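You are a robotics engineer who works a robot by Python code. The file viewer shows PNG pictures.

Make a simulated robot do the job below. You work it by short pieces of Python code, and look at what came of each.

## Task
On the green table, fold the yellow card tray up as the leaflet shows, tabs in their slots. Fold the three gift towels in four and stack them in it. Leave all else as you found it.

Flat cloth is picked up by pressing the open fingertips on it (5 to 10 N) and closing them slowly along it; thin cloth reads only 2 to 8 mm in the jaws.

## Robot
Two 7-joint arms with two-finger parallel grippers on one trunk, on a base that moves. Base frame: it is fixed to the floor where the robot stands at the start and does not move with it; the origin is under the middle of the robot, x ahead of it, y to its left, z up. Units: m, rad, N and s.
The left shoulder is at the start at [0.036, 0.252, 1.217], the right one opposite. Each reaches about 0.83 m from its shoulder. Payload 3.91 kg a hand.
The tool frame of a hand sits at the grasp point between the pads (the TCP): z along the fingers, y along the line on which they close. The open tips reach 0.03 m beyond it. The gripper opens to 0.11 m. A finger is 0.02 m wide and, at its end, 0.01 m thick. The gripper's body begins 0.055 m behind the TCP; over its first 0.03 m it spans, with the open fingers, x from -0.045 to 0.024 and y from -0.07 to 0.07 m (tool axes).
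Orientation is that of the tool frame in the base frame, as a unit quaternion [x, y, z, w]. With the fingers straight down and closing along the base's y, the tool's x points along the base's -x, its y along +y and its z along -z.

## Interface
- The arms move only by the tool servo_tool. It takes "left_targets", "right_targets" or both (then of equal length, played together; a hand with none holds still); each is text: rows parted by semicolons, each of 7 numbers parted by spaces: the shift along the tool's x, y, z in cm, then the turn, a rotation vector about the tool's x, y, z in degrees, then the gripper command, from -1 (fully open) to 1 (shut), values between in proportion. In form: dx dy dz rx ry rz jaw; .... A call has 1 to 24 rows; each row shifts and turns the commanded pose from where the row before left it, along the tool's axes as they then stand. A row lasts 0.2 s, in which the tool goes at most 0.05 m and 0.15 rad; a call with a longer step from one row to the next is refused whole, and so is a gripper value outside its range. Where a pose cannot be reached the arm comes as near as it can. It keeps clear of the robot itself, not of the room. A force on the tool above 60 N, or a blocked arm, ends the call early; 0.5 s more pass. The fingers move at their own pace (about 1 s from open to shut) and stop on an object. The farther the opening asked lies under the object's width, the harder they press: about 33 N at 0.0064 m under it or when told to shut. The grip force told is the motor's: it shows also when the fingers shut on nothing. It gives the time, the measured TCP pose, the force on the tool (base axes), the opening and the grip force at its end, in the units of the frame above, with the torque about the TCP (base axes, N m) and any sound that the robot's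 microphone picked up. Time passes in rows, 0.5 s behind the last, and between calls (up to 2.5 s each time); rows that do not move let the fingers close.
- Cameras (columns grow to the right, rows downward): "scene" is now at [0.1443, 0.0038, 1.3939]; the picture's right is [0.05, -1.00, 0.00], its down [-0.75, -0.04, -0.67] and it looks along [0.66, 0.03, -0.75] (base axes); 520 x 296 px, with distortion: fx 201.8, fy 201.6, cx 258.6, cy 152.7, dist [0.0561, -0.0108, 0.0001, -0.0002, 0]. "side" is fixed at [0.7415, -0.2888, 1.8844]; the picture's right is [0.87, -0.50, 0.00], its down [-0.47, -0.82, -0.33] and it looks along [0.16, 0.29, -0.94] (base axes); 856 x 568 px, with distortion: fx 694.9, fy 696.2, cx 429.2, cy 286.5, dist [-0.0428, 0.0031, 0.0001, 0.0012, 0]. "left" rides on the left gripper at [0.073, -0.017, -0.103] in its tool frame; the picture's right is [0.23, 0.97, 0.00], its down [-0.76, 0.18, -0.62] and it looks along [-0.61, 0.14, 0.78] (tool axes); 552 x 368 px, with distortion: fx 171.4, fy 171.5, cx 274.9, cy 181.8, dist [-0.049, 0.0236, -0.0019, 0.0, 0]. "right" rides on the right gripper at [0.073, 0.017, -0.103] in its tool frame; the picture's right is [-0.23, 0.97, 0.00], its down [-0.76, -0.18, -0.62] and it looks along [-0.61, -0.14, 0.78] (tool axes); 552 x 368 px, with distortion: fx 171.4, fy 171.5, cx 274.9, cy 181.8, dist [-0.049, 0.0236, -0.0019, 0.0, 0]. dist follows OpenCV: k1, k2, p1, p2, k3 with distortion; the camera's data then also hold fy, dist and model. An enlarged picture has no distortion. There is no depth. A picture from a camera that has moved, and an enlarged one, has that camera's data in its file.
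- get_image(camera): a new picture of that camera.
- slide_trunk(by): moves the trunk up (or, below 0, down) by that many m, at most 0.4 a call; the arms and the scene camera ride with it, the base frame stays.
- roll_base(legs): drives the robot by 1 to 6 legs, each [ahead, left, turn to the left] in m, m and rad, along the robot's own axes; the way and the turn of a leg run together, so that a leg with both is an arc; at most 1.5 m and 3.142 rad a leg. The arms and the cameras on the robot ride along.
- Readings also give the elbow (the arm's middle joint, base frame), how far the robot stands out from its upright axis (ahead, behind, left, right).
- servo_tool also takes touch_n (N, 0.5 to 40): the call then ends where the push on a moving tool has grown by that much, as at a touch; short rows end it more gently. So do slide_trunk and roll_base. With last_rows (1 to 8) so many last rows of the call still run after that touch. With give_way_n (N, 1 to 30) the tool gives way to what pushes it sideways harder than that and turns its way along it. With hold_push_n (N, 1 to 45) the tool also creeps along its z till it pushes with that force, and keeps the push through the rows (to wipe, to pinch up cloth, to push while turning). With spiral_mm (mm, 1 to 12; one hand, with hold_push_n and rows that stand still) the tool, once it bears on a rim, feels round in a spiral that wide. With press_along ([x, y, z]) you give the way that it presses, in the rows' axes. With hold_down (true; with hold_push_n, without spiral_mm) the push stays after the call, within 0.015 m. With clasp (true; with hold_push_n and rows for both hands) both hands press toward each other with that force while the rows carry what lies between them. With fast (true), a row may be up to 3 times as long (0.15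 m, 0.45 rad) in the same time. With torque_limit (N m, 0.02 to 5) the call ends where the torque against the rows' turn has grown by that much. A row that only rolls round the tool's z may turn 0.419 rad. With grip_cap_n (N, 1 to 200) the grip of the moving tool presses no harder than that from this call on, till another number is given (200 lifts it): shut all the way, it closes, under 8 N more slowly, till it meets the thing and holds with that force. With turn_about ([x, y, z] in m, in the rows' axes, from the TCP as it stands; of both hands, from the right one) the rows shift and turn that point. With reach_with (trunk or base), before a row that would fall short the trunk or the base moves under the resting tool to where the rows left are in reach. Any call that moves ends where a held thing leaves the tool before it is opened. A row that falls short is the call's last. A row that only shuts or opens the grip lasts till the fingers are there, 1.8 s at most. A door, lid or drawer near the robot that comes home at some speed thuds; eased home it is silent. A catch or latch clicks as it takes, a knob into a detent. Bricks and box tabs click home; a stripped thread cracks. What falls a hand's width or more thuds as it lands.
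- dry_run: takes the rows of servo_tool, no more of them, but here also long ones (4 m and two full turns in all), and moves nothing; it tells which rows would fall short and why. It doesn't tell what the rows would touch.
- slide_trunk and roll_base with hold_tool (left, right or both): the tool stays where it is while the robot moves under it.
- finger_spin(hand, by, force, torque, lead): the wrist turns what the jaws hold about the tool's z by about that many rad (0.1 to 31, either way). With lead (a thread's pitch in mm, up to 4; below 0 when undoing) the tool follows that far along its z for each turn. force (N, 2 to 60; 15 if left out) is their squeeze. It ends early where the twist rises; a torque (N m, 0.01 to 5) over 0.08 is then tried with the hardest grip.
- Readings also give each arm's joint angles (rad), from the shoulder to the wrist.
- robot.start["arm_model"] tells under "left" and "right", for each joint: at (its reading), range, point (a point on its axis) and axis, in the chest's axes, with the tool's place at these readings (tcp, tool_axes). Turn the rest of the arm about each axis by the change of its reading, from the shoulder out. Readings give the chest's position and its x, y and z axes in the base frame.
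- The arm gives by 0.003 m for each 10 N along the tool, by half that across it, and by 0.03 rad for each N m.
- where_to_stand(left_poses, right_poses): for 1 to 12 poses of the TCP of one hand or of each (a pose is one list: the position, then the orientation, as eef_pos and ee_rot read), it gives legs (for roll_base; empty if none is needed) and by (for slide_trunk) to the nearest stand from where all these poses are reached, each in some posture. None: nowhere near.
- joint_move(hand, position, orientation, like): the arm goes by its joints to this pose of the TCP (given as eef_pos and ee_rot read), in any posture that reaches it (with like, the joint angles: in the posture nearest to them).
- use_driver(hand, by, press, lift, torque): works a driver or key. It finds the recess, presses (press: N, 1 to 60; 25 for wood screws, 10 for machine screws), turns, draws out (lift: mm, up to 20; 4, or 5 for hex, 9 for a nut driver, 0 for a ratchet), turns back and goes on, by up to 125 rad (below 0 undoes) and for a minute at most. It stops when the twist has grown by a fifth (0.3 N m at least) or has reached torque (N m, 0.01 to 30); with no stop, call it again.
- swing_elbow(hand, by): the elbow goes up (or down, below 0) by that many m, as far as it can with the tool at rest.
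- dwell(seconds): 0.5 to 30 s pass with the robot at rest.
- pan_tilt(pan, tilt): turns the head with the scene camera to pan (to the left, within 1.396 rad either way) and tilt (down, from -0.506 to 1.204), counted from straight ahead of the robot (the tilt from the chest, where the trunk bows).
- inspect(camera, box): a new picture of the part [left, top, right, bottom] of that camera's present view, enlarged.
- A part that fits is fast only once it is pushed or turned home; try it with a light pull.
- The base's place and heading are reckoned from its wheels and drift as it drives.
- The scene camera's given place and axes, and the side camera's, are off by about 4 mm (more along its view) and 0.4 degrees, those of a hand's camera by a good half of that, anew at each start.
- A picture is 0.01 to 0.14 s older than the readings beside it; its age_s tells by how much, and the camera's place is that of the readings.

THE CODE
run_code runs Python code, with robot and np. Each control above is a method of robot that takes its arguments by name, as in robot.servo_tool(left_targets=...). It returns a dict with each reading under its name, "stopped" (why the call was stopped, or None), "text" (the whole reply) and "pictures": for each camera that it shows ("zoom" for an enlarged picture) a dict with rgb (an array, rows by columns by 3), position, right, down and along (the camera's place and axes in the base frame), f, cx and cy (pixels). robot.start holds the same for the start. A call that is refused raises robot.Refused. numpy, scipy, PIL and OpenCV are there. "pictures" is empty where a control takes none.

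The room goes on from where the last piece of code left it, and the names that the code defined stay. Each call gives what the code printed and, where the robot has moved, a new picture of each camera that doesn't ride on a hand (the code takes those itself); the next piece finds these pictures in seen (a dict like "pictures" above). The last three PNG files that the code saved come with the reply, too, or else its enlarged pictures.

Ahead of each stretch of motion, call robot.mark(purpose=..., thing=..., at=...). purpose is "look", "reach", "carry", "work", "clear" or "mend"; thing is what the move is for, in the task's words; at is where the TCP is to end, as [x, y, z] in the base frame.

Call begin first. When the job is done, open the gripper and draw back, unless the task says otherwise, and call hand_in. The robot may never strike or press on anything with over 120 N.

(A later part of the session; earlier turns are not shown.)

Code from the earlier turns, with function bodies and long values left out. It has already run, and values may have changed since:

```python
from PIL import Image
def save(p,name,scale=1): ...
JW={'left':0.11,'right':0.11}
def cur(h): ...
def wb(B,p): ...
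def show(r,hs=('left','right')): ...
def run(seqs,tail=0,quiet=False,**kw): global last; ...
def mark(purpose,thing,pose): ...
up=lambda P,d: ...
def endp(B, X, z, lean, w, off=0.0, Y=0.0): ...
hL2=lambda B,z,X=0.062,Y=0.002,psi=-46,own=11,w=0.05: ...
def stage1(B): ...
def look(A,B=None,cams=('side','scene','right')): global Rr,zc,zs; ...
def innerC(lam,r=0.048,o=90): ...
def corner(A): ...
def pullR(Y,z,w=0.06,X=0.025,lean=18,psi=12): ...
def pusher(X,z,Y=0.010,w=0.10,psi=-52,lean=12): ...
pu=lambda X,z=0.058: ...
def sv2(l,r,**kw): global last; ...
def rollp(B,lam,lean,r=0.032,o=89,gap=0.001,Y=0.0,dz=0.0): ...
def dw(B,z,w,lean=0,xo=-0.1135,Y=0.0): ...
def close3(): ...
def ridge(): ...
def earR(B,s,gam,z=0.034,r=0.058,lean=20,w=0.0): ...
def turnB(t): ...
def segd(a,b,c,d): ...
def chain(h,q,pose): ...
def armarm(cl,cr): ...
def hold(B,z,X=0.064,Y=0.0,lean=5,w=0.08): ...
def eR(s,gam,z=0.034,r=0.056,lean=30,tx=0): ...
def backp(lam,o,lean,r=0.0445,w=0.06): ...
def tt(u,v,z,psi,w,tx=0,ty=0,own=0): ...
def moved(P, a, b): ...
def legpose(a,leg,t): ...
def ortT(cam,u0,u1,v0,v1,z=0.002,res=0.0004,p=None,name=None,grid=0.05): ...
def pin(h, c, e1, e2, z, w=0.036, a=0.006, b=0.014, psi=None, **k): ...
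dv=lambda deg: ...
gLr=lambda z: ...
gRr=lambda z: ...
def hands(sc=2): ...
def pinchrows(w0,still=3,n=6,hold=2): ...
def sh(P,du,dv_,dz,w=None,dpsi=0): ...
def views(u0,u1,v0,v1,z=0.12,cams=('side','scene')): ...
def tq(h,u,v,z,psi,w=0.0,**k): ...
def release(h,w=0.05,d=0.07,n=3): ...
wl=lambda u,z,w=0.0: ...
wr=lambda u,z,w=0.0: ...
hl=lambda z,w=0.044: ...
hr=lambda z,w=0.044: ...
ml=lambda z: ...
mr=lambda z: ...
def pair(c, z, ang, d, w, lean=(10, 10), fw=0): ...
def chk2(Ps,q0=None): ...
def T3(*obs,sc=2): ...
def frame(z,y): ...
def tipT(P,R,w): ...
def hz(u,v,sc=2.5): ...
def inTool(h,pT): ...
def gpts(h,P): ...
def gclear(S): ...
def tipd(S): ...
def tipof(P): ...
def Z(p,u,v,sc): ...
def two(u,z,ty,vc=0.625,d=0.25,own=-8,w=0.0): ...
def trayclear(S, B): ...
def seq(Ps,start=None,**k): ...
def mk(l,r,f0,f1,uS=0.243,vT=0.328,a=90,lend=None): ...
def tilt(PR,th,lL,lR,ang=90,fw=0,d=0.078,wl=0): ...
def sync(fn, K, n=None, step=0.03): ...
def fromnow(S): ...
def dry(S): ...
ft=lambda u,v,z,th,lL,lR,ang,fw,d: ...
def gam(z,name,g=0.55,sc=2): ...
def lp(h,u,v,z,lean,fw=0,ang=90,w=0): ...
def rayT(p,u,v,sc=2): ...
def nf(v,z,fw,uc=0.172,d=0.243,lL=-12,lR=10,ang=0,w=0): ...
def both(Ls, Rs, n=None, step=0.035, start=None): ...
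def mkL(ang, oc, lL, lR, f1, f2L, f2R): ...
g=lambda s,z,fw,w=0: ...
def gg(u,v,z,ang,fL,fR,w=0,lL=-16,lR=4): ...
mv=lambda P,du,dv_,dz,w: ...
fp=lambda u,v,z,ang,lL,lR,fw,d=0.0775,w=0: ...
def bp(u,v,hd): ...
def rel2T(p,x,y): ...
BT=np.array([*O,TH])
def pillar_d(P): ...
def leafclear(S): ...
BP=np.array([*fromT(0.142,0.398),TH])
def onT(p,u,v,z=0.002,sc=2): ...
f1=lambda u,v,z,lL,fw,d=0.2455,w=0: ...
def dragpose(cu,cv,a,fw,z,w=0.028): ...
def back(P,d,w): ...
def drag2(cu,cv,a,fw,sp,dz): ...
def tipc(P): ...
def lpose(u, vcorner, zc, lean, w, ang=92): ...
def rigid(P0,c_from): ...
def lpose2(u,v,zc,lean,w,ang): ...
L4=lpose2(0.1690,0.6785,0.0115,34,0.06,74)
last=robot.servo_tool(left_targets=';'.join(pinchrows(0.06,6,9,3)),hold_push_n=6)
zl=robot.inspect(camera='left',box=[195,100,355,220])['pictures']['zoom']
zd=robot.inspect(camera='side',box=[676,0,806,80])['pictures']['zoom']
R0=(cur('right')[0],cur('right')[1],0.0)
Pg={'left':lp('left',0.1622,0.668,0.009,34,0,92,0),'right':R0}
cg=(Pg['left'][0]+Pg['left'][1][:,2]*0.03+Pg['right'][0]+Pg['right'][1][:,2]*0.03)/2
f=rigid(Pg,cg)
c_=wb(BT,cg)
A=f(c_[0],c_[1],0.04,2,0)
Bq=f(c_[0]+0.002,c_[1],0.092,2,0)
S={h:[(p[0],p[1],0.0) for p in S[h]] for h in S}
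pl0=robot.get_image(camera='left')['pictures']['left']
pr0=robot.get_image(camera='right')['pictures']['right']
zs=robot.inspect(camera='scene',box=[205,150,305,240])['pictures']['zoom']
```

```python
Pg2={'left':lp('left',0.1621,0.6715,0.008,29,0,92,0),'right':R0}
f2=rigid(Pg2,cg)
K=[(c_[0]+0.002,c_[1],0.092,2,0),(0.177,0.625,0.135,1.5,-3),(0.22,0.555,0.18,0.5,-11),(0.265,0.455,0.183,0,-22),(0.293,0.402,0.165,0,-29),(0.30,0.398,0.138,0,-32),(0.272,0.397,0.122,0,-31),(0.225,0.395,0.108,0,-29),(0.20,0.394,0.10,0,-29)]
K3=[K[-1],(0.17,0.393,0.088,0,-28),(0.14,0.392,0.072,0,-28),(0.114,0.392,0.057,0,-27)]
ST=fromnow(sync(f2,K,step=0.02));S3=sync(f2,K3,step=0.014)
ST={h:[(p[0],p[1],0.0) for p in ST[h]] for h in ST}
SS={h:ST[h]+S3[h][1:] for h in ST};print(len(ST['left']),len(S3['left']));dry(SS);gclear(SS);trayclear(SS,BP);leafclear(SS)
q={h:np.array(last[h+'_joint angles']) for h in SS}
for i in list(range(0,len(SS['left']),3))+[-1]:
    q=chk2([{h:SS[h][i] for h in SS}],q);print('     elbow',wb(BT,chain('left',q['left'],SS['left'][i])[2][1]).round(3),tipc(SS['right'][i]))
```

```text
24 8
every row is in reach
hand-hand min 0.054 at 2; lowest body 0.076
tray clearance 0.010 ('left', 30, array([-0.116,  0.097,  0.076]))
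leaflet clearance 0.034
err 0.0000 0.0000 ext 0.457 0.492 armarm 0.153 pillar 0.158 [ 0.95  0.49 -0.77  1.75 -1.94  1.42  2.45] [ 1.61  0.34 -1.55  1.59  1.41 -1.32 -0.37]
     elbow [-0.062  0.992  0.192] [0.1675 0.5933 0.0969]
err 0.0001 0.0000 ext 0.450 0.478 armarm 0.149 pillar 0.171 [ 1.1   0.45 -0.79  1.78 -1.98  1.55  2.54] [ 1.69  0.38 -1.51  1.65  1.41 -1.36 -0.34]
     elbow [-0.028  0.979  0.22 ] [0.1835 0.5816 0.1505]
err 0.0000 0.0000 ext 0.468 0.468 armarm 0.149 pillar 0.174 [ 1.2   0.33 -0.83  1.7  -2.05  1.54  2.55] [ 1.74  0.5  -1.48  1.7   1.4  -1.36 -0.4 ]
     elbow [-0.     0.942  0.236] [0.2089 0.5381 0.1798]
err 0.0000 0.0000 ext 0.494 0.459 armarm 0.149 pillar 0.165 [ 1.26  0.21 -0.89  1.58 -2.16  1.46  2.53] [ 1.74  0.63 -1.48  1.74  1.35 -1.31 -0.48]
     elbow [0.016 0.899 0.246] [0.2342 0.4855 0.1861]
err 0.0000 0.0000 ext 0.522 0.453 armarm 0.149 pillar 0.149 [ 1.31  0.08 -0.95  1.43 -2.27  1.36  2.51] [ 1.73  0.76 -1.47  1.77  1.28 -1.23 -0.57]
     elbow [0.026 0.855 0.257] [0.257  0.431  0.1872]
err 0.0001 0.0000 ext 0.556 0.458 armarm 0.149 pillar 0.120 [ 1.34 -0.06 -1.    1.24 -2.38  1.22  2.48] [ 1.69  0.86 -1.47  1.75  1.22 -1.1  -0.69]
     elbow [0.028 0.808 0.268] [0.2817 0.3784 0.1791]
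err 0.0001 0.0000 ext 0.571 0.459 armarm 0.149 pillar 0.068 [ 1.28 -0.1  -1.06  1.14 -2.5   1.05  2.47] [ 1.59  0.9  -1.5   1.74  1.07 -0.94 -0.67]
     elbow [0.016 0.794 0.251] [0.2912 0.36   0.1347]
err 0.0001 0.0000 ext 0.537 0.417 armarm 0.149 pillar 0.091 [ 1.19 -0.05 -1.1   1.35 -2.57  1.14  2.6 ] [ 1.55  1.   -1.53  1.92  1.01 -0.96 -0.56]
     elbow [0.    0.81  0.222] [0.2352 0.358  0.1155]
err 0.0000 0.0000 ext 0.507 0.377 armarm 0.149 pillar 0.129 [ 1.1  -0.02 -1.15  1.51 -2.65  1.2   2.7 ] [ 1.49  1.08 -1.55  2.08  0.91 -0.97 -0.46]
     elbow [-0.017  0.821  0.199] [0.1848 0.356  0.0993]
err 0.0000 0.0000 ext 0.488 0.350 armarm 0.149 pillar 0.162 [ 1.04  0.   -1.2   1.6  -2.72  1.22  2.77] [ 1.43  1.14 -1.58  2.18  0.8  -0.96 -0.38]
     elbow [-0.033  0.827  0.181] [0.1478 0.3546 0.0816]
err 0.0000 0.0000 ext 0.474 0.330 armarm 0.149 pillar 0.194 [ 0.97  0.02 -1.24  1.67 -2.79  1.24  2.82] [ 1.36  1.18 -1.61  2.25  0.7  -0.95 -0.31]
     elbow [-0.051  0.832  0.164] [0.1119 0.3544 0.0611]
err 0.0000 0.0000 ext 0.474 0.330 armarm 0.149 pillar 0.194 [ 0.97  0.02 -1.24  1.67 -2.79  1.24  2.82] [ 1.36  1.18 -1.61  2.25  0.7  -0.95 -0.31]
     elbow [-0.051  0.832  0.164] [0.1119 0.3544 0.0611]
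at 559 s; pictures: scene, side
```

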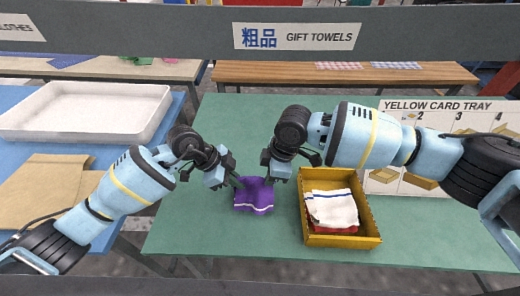

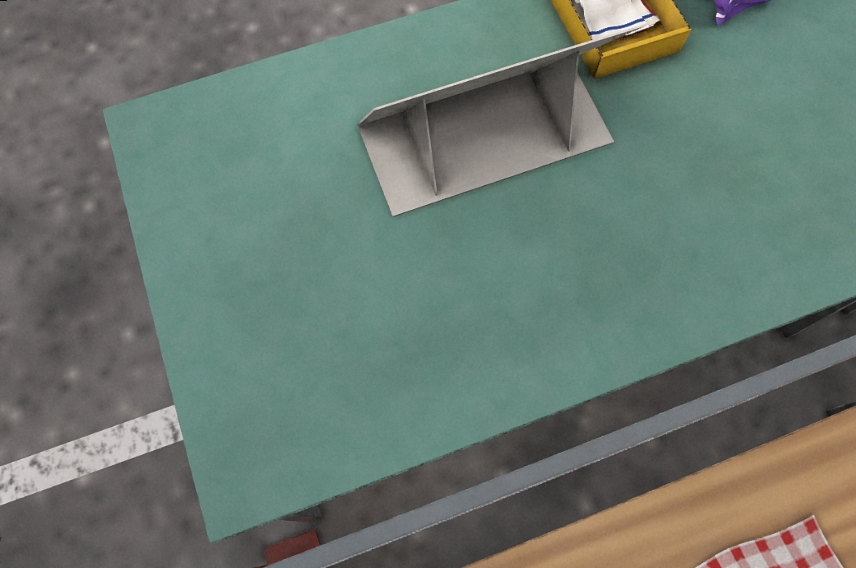

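```python
us=[tipc(p) for p in ST['right']];kB=int(np.argmax([x[0] for x in us]));kB=kB if us[kB][2]>0.155 else kB-1;print(kB,us[kB])
mark('carry','purple towel',S3['left'][-1])
run({h:ST[h][:kB+1] for h in ST})
pl_=robot.get_image(camera='left')['pictures']['left'];pr_=robot.get_image(camera='right')['pictures']['right']
gam(pl_,'l.png',0.8,2);save(pr_,'r.png',2)
zd=robot.inspect(camera='side',box=[540,0,740,130])['pictures']['zoom'];Image.fromarray(zd['rgb']).save('b.png')
```

```text
16 [0.2907 0.3645 0.1691]
left pos [1.5354, 0.1997, 0.9827] tipB [153.7  44.9 159.7] F [-1.3, 0.0, -0.3] Fb [ 0.2 -1.3] T [0.05, 0.08, -0.07] open 0.0048 9.6 q [ 1.34 -0.1  -1.02  1.16 -2.43  1.15  2.46] pillar 0.535
right pos [1.4396, 0.2203, 0.9949] tipB [150.3 -32.2 169.2] F [1.4, 0.0, -0.3] Fb [-0.2  1.4] T [0.0, -0.05, 0.05] open 0.0036 33.2 q [ 1.65  0.88 -1.46  1.72  1.19 -1.05 -0.73] pillar 0.270
  >> left joints allow a turn about the tool's z of: [5.76, -0.698]
  >> right joints allow a turn about the tool's z of: [3.84, -2.269]
at 563 s; pictures: scene, side, l.png, r.png, b.png
```

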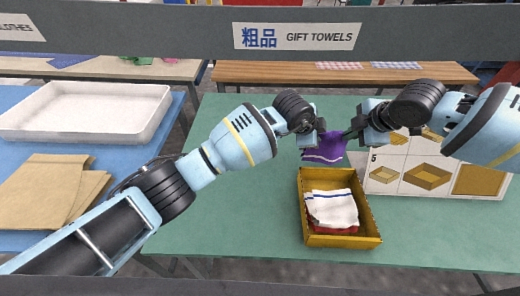

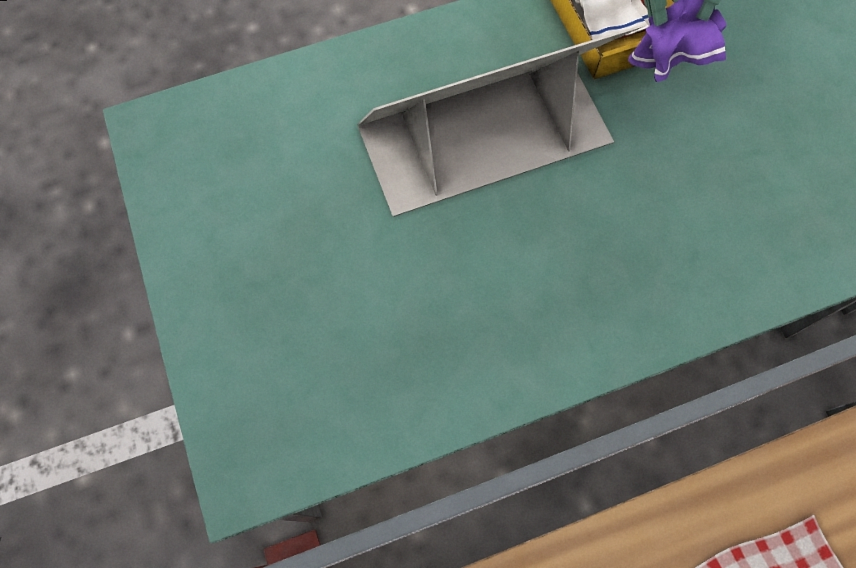

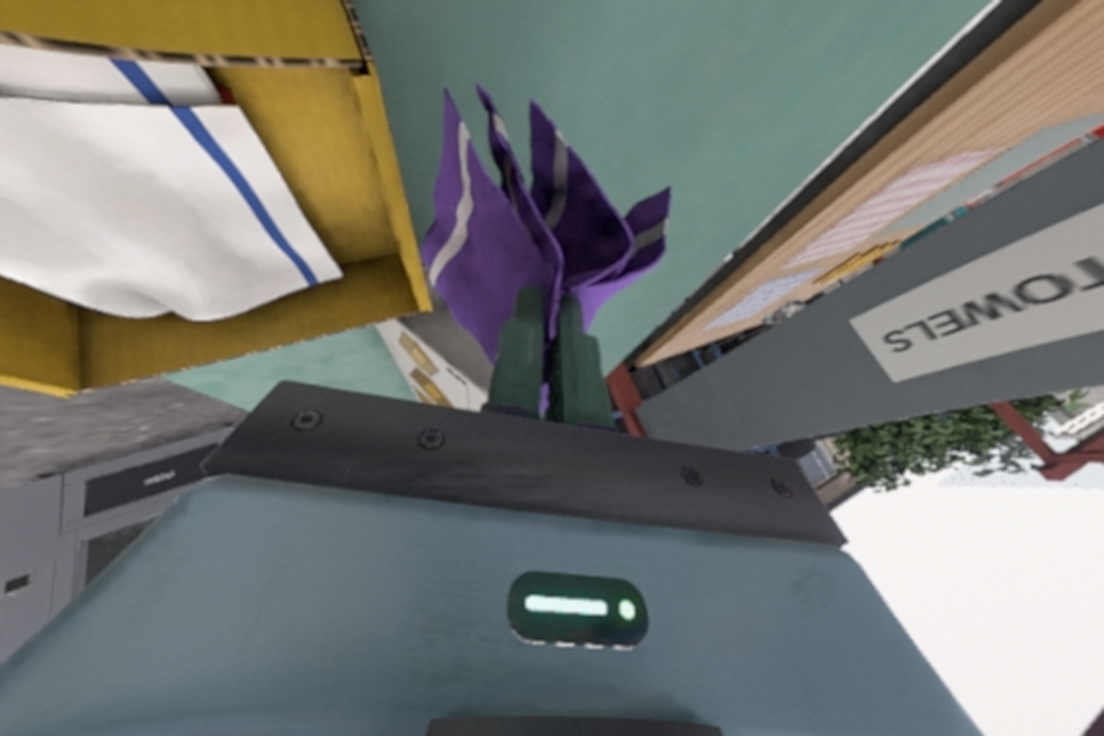

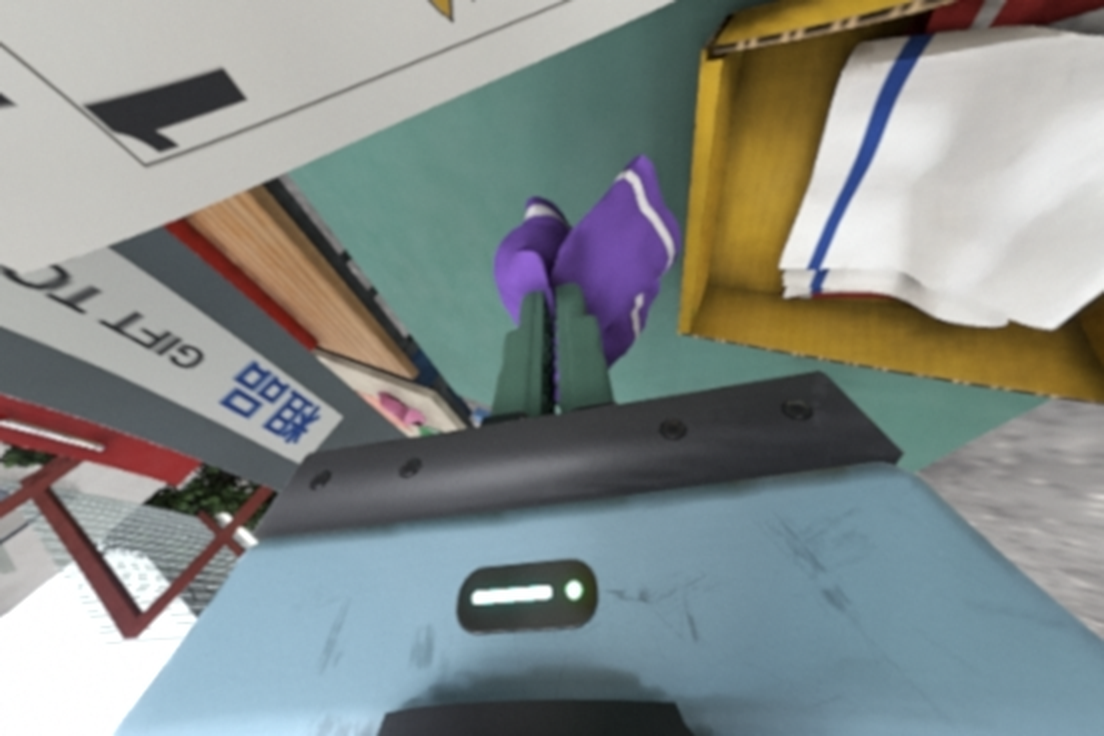

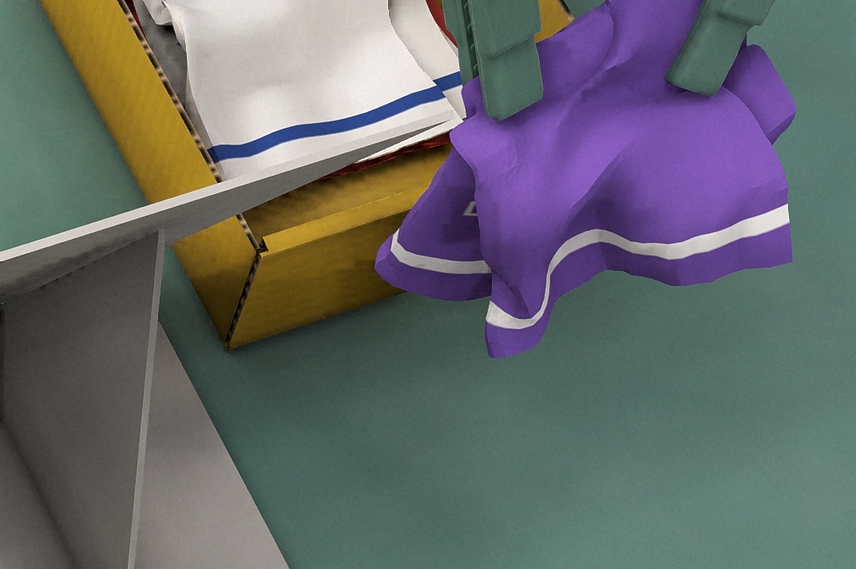

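```python
run({h:[(cur(h)[0],cur(h)[1],0.0)]+ST[h][kB+1:] for h in ST})
pl_=robot.get_image(camera='left')['pictures']['left'];pr_=robot.get_image(camera='right')['pictures']['right']
gam(pl_,'l.png',0.8,2);save(pr_,'r.png',2)
zd=robot.inspect(camera='side',box=[540,0,740,130])['pictures']['zoom'];gam(zd,'b.png',0.8,1)
```

```text
left pos [1.5416, 0.2925, 0.9186] tipB [61.4 36.1 95.6] F [-0.7, 0.1, -0.3] Fb [ 0.  -0.7] T [0.03, 0.1, -0.08] open 0.0048 9.5 q [ 1.13 -0.03 -1.14  1.48 -2.64  1.19  2.68] pillar 0.572
right pos [1.446, 0.3158, 0.9295] tipB [ 55.3 -41.5 103.9] F [0.9, 0.1, -0.2] Fb [-0.2  0.9] T [-0.02, -0.06, 0.07] open 0.0036 32.9 q [ 1.49  1.07 -1.52  2.05  0.92 -0.97 -0.48] pillar 0.315
  >> left joints allow a turn about the tool's z of: [4.538, -0.524]
  >> right joints allow a turn about the tool's z of: [4.887, -2.967]
at 566 s; pictures: scene, side, l.png, r.png, b.png
```

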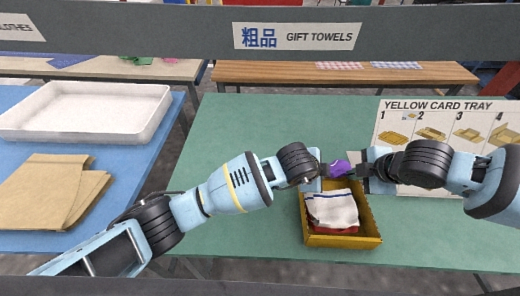

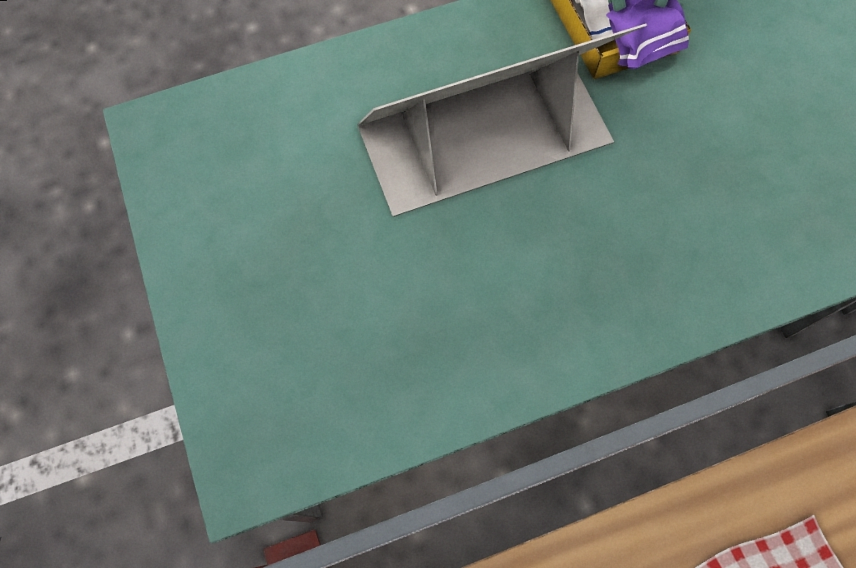

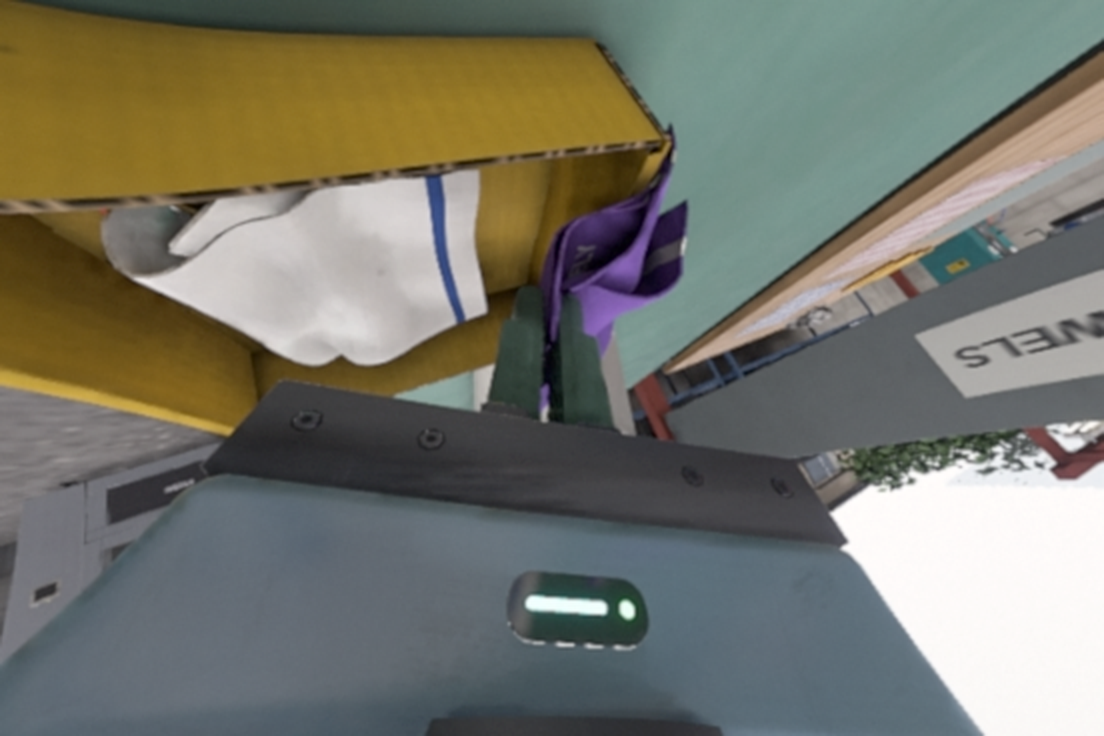

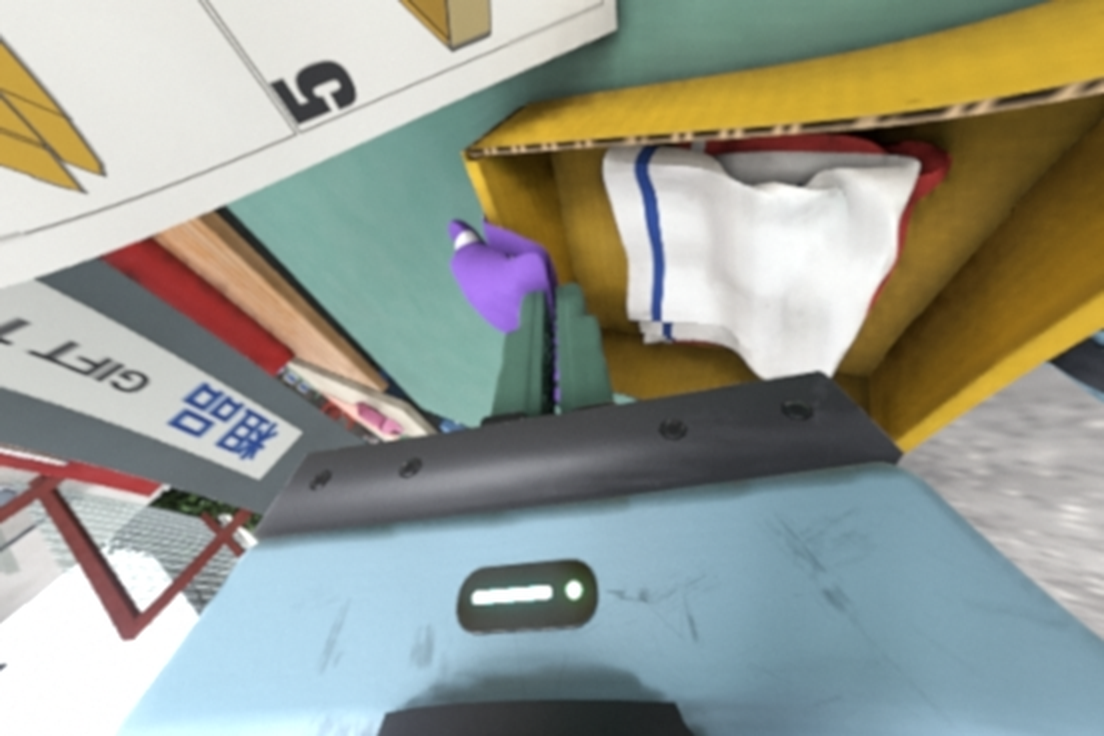

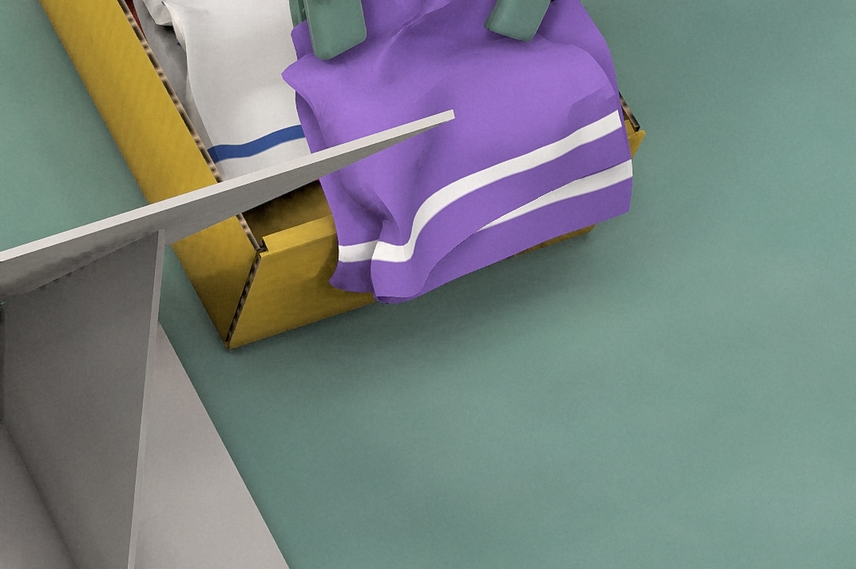

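```python
K3=[(0.20,0.394,0.10,0,-29),(0.172,0.386,0.089,0,-28),(0.14,0.382,0.072,0,-26),(0.113,0.382,0.056,0,-24)]
S3=fromnow(sync(f2,K3,step=0.013));S3={h:[(p[0],p[1],0.0) for p in S3[h]] for h in S3}
ok=dry(S3);trayclear(S3,BP);leafclear(S3)
if ok:
    run(S3)
    pl_=robot.get_image(camera='left')['pictures']['left'];pr_=robot.get_image(camera='right')['pictures']['right']
    gam(pl_,'l.png',0.8,2);save(pr_,'r.png',2)
    zd=robot.inspect(camera='side',box=[540,0,740,130])['pictures']['zoom'];gam(zd,'b.png',0.8,1)
```

```text
every row is in reach
tray clearance 0.012 ('left', 8, array([-0.116,  0.087,  0.08 ]))
leaflet clearance 0.074
left pos [1.5451, 0.3785, 0.8756] tipB [-26.2  25.5  51.7] F [-1.7, 0.0, 0.2] Fb [ 0.3 -1.7] T [0.04, 0.05, -0.08] open 0.0048 10.0 q [ 0.98 -0.01 -1.22  1.63 -2.74  1.25  2.82] pillar 0.590
right pos [1.4474, 0.4004, 0.8871] tipB [-30.9 -53.5  60.3] F [1.6, -0.3, -0.6] Fb [0.  1.6] T [-0.03, -0.08, 0.07] open 0.0036 32.9 q [ 1.36  1.2  -1.57  2.22  0.82 -0.95 -0.4 ] pillar 0.356
  >> left joints allow a turn about the tool's z of: [4.014, -0.349]
  >> right joints allow a turn about the tool's z of: [4.712, -2.967]
at 568 s; pictures: scene, side, l.png, r.png, b.png
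```

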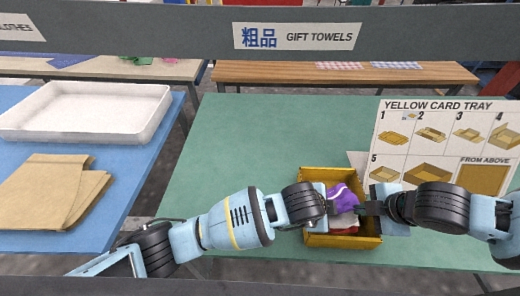

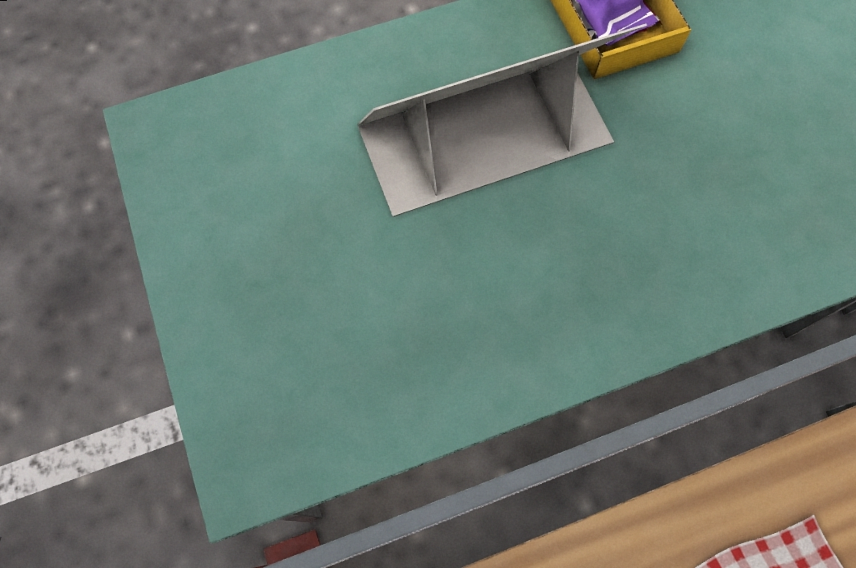

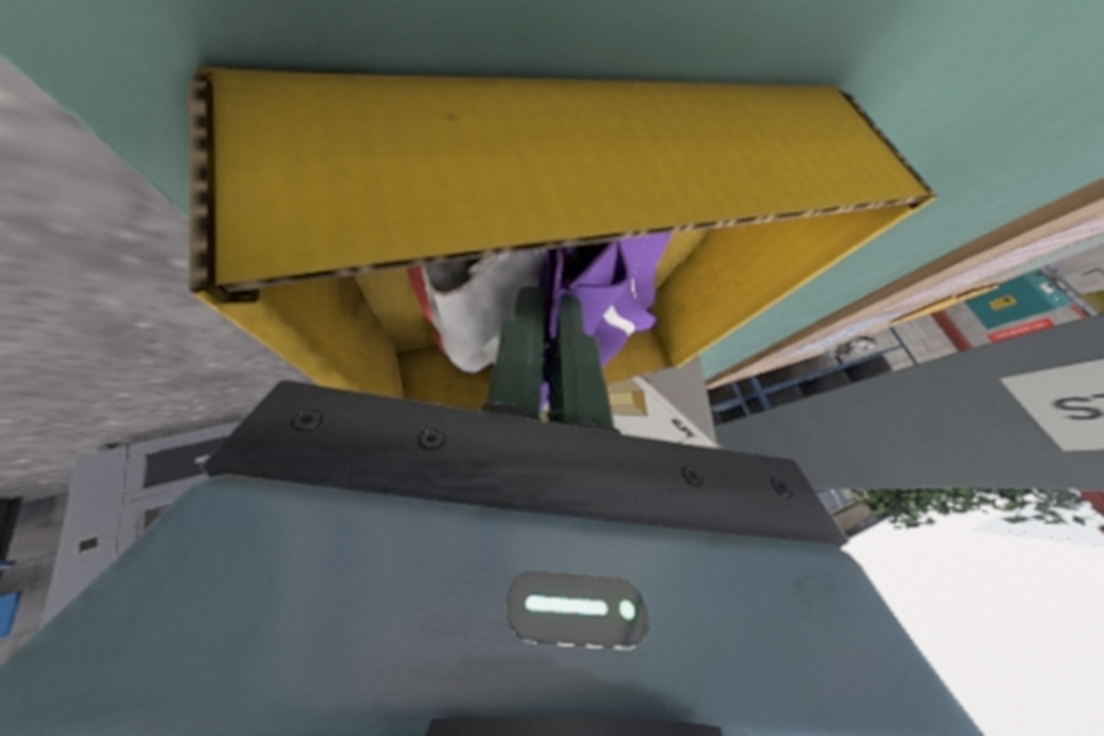

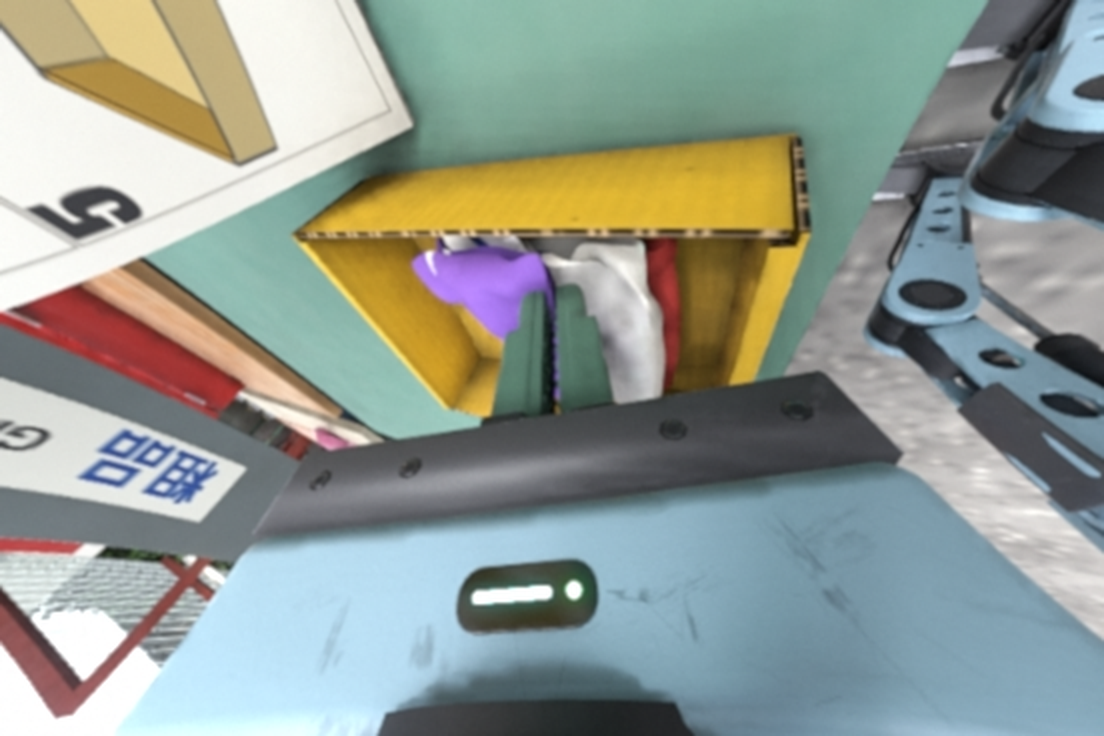

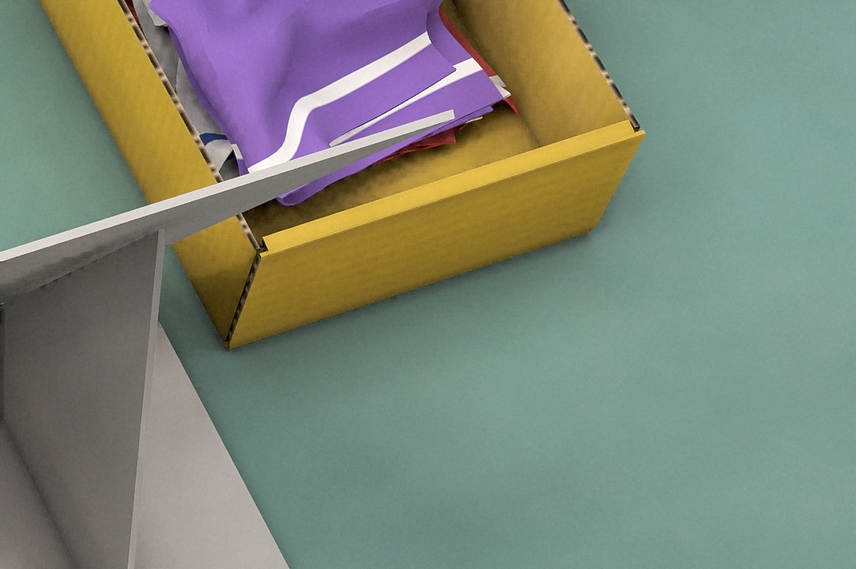

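```python
OP={h:(cur(h)[0],cur(h)[1],0.03) for h in('left','right')}
B1={h:back(OP[h],0.04,0.03) for h in OP}
E={'left':lp('left',0.10,0.50,0.15,22,-16,90,0.05),'right':lp('right',0.095,0.318,0.16,10,-14,90,0.05)}
SR=both([B1['left'],E['left']],[B1['right'],E['right']],step=0.024,start=OP)
ok=dry(SR);gclear(SR);trayclear(SR,BP);leafclear(SR)
q=chk2([{h:SR[h][i] for h in SR} for i in list(range(0,len(SR['left']),2))+[-1]])
if ok:
    mark('clear','purple towel',E['left'])
    run({h:[cur(h),OP[h],OP[h]]+SR[h][1:] for h in SR})
    pl_=robot.get_image(camera='left')['pictures']['left'];pr_=robot.get_image(camera='right')['pictures']['right']
    gam(pl_,'l.png',0.8,2);save(pr_,'r.png',2)
    zs=robot.inspect(camera='scene',box=[290,160,390,255])['pictures']['zoom'];gam(zs,'a.png',0.8,2)
```

```text
every row is in reach
hand-hand min 0.055 at 0; lowest body 0.080
tray clearance 0.012 ('left', 0, array([-0.116,  0.088,  0.08 ]))
leaflet clearance 0.104
err 0.0000 0.0000 ext 0.483 0.338 armarm 0.150 pillar 0.183 [ 0.98 -0.01 -1.22  1.63 -2.74  1.25  2.81] [ 1.36  1.2  -1.57  2.23  0.82 -0.95 -0.4 ]
err 0.0000 0.0000 ext 0.448 0.309 armarm 0.180 pillar 0.201 [ 0.99  0.03 -1.2   1.79 -2.71  1.37  2.85] [ 1.42  1.28 -1.54  2.33  0.91 -1.   -0.43]
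err 0.0000 0.0000 ext 0.430 0.311 armarm 0.206 pillar 0.197 [ 1.05  0.04 -1.13  1.87 -2.6   1.55  2.87] [ 1.52  1.29 -1.49  2.32  1.14 -1.12 -0.51]
err 0.0000 0.0000 ext 0.419 0.323 armarm 0.237 pillar 0.197 [ 1.1   0.06 -1.05  1.91 -2.47  1.71  2.88] [ 1.61  1.28 -1.45  2.28  1.32 -1.24 -0.58]
err 0.0000 0.0000 ext 0.419 0.323 armarm 0.237 pillar 0.197 [ 1.1   0.06 -1.05  1.91 -2.47  1.71  2.88] [ 1.61  1.28 -1.45  2.28  1.32 -1.24 -0.58]
left pos [1.6197, 0.3795, 0.9763] tipB [-42.3 102.3 149.6] F [0.2, -0.4, -0.6] Fb [0.4 0.3] T [0.02, 0.08, -0.03] open 0.0497 0.0 q [ 1.1   0.06 -1.05  1.91 -2.47  1.7   2.88] pillar 0.601
right pos [1.4237, 0.416, 0.9889] tipB [-47.2 -80.4 160.3] F [0.0, 0.6, 0.0] Fb [-0.6 -0.1] T [-0.07, 0.01, 0.01] open 0.0496 0.0 q [ 1.62  1.29 -1.46  2.28  1.32 -1.24 -0.58] pillar 0.381
  >> left joints allow a turn about the tool's z of: [6.283, -0.524]
  >> right joints allow a turn about the tool's z of: [3.491, -2.443]
at 570 s; pictures: scene, side, l.png, r.png, a.png
```

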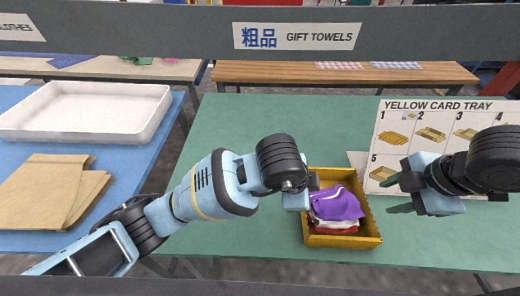

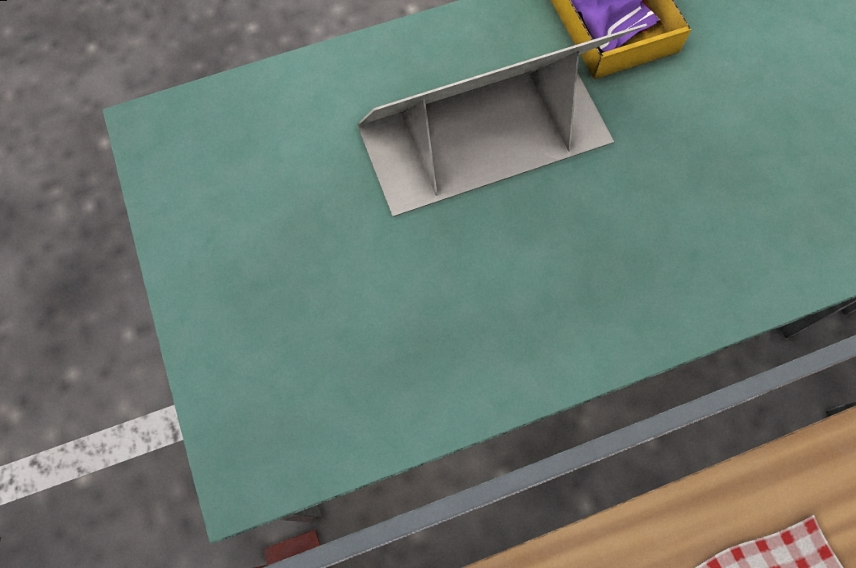

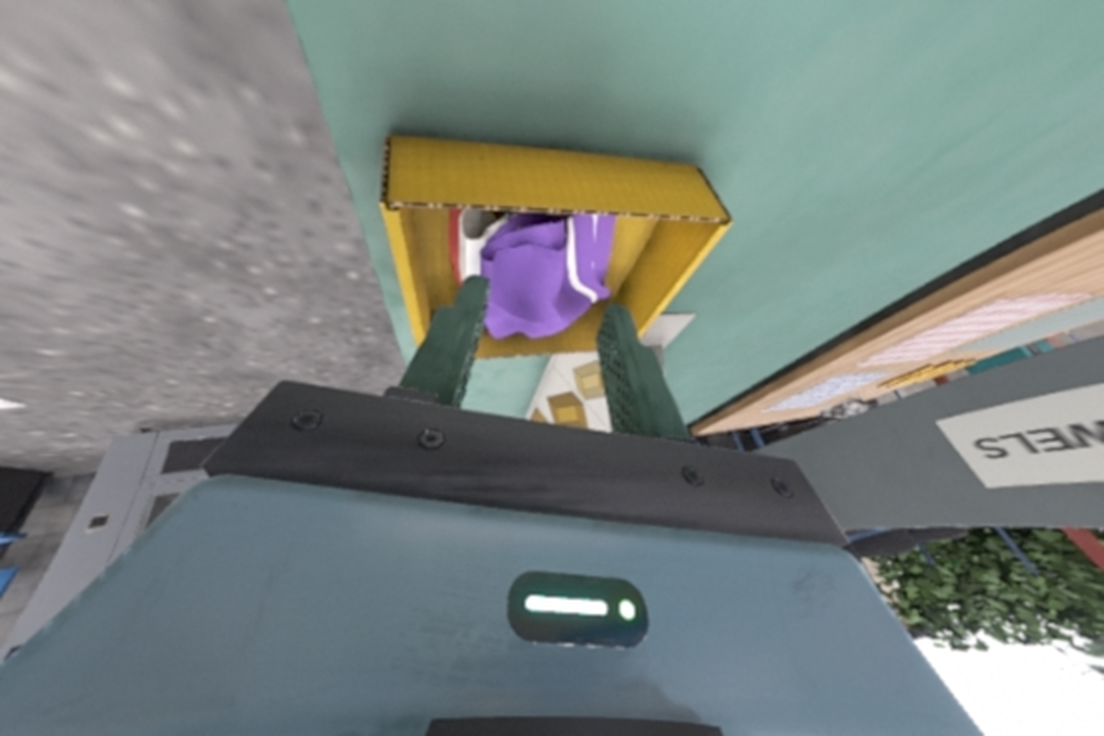

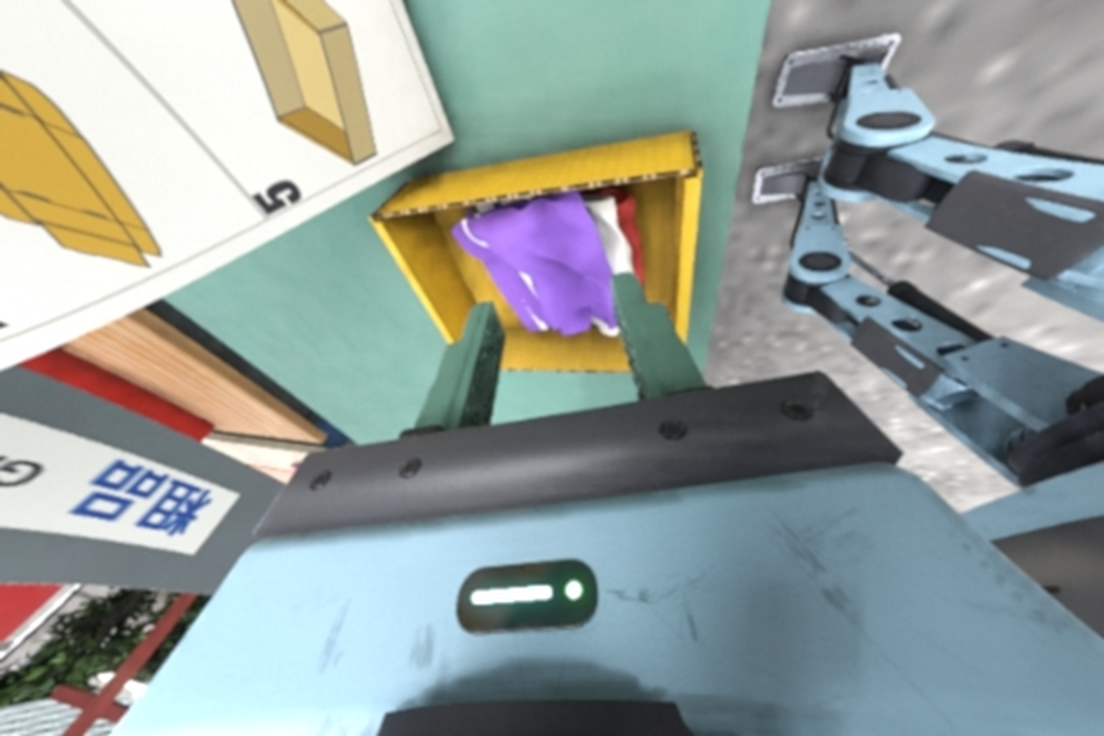

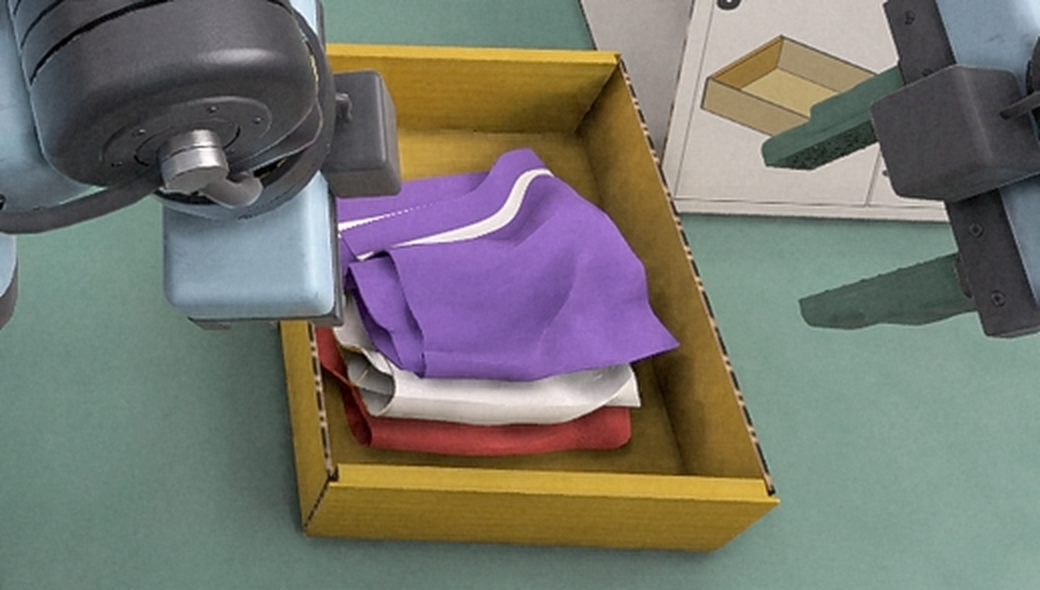

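```python
zl=robot.inspect(camera='left',box=[215,95,325,180])['pictures']['zoom'];gam(zl,'a.png',0.7,2)
zr=robot.inspect(camera='right',box=[215,85,335,180])['pictures']['zoom'];gam(zr,'b.png',1.2,2)
zd=robot.inspect(camera='side',box=[550,0,690,90])['pictures']['zoom'];gam(zd,'c.png',0.8,1)
```

```text
at 570 s; pictures: a.png, b.png, c.png
```

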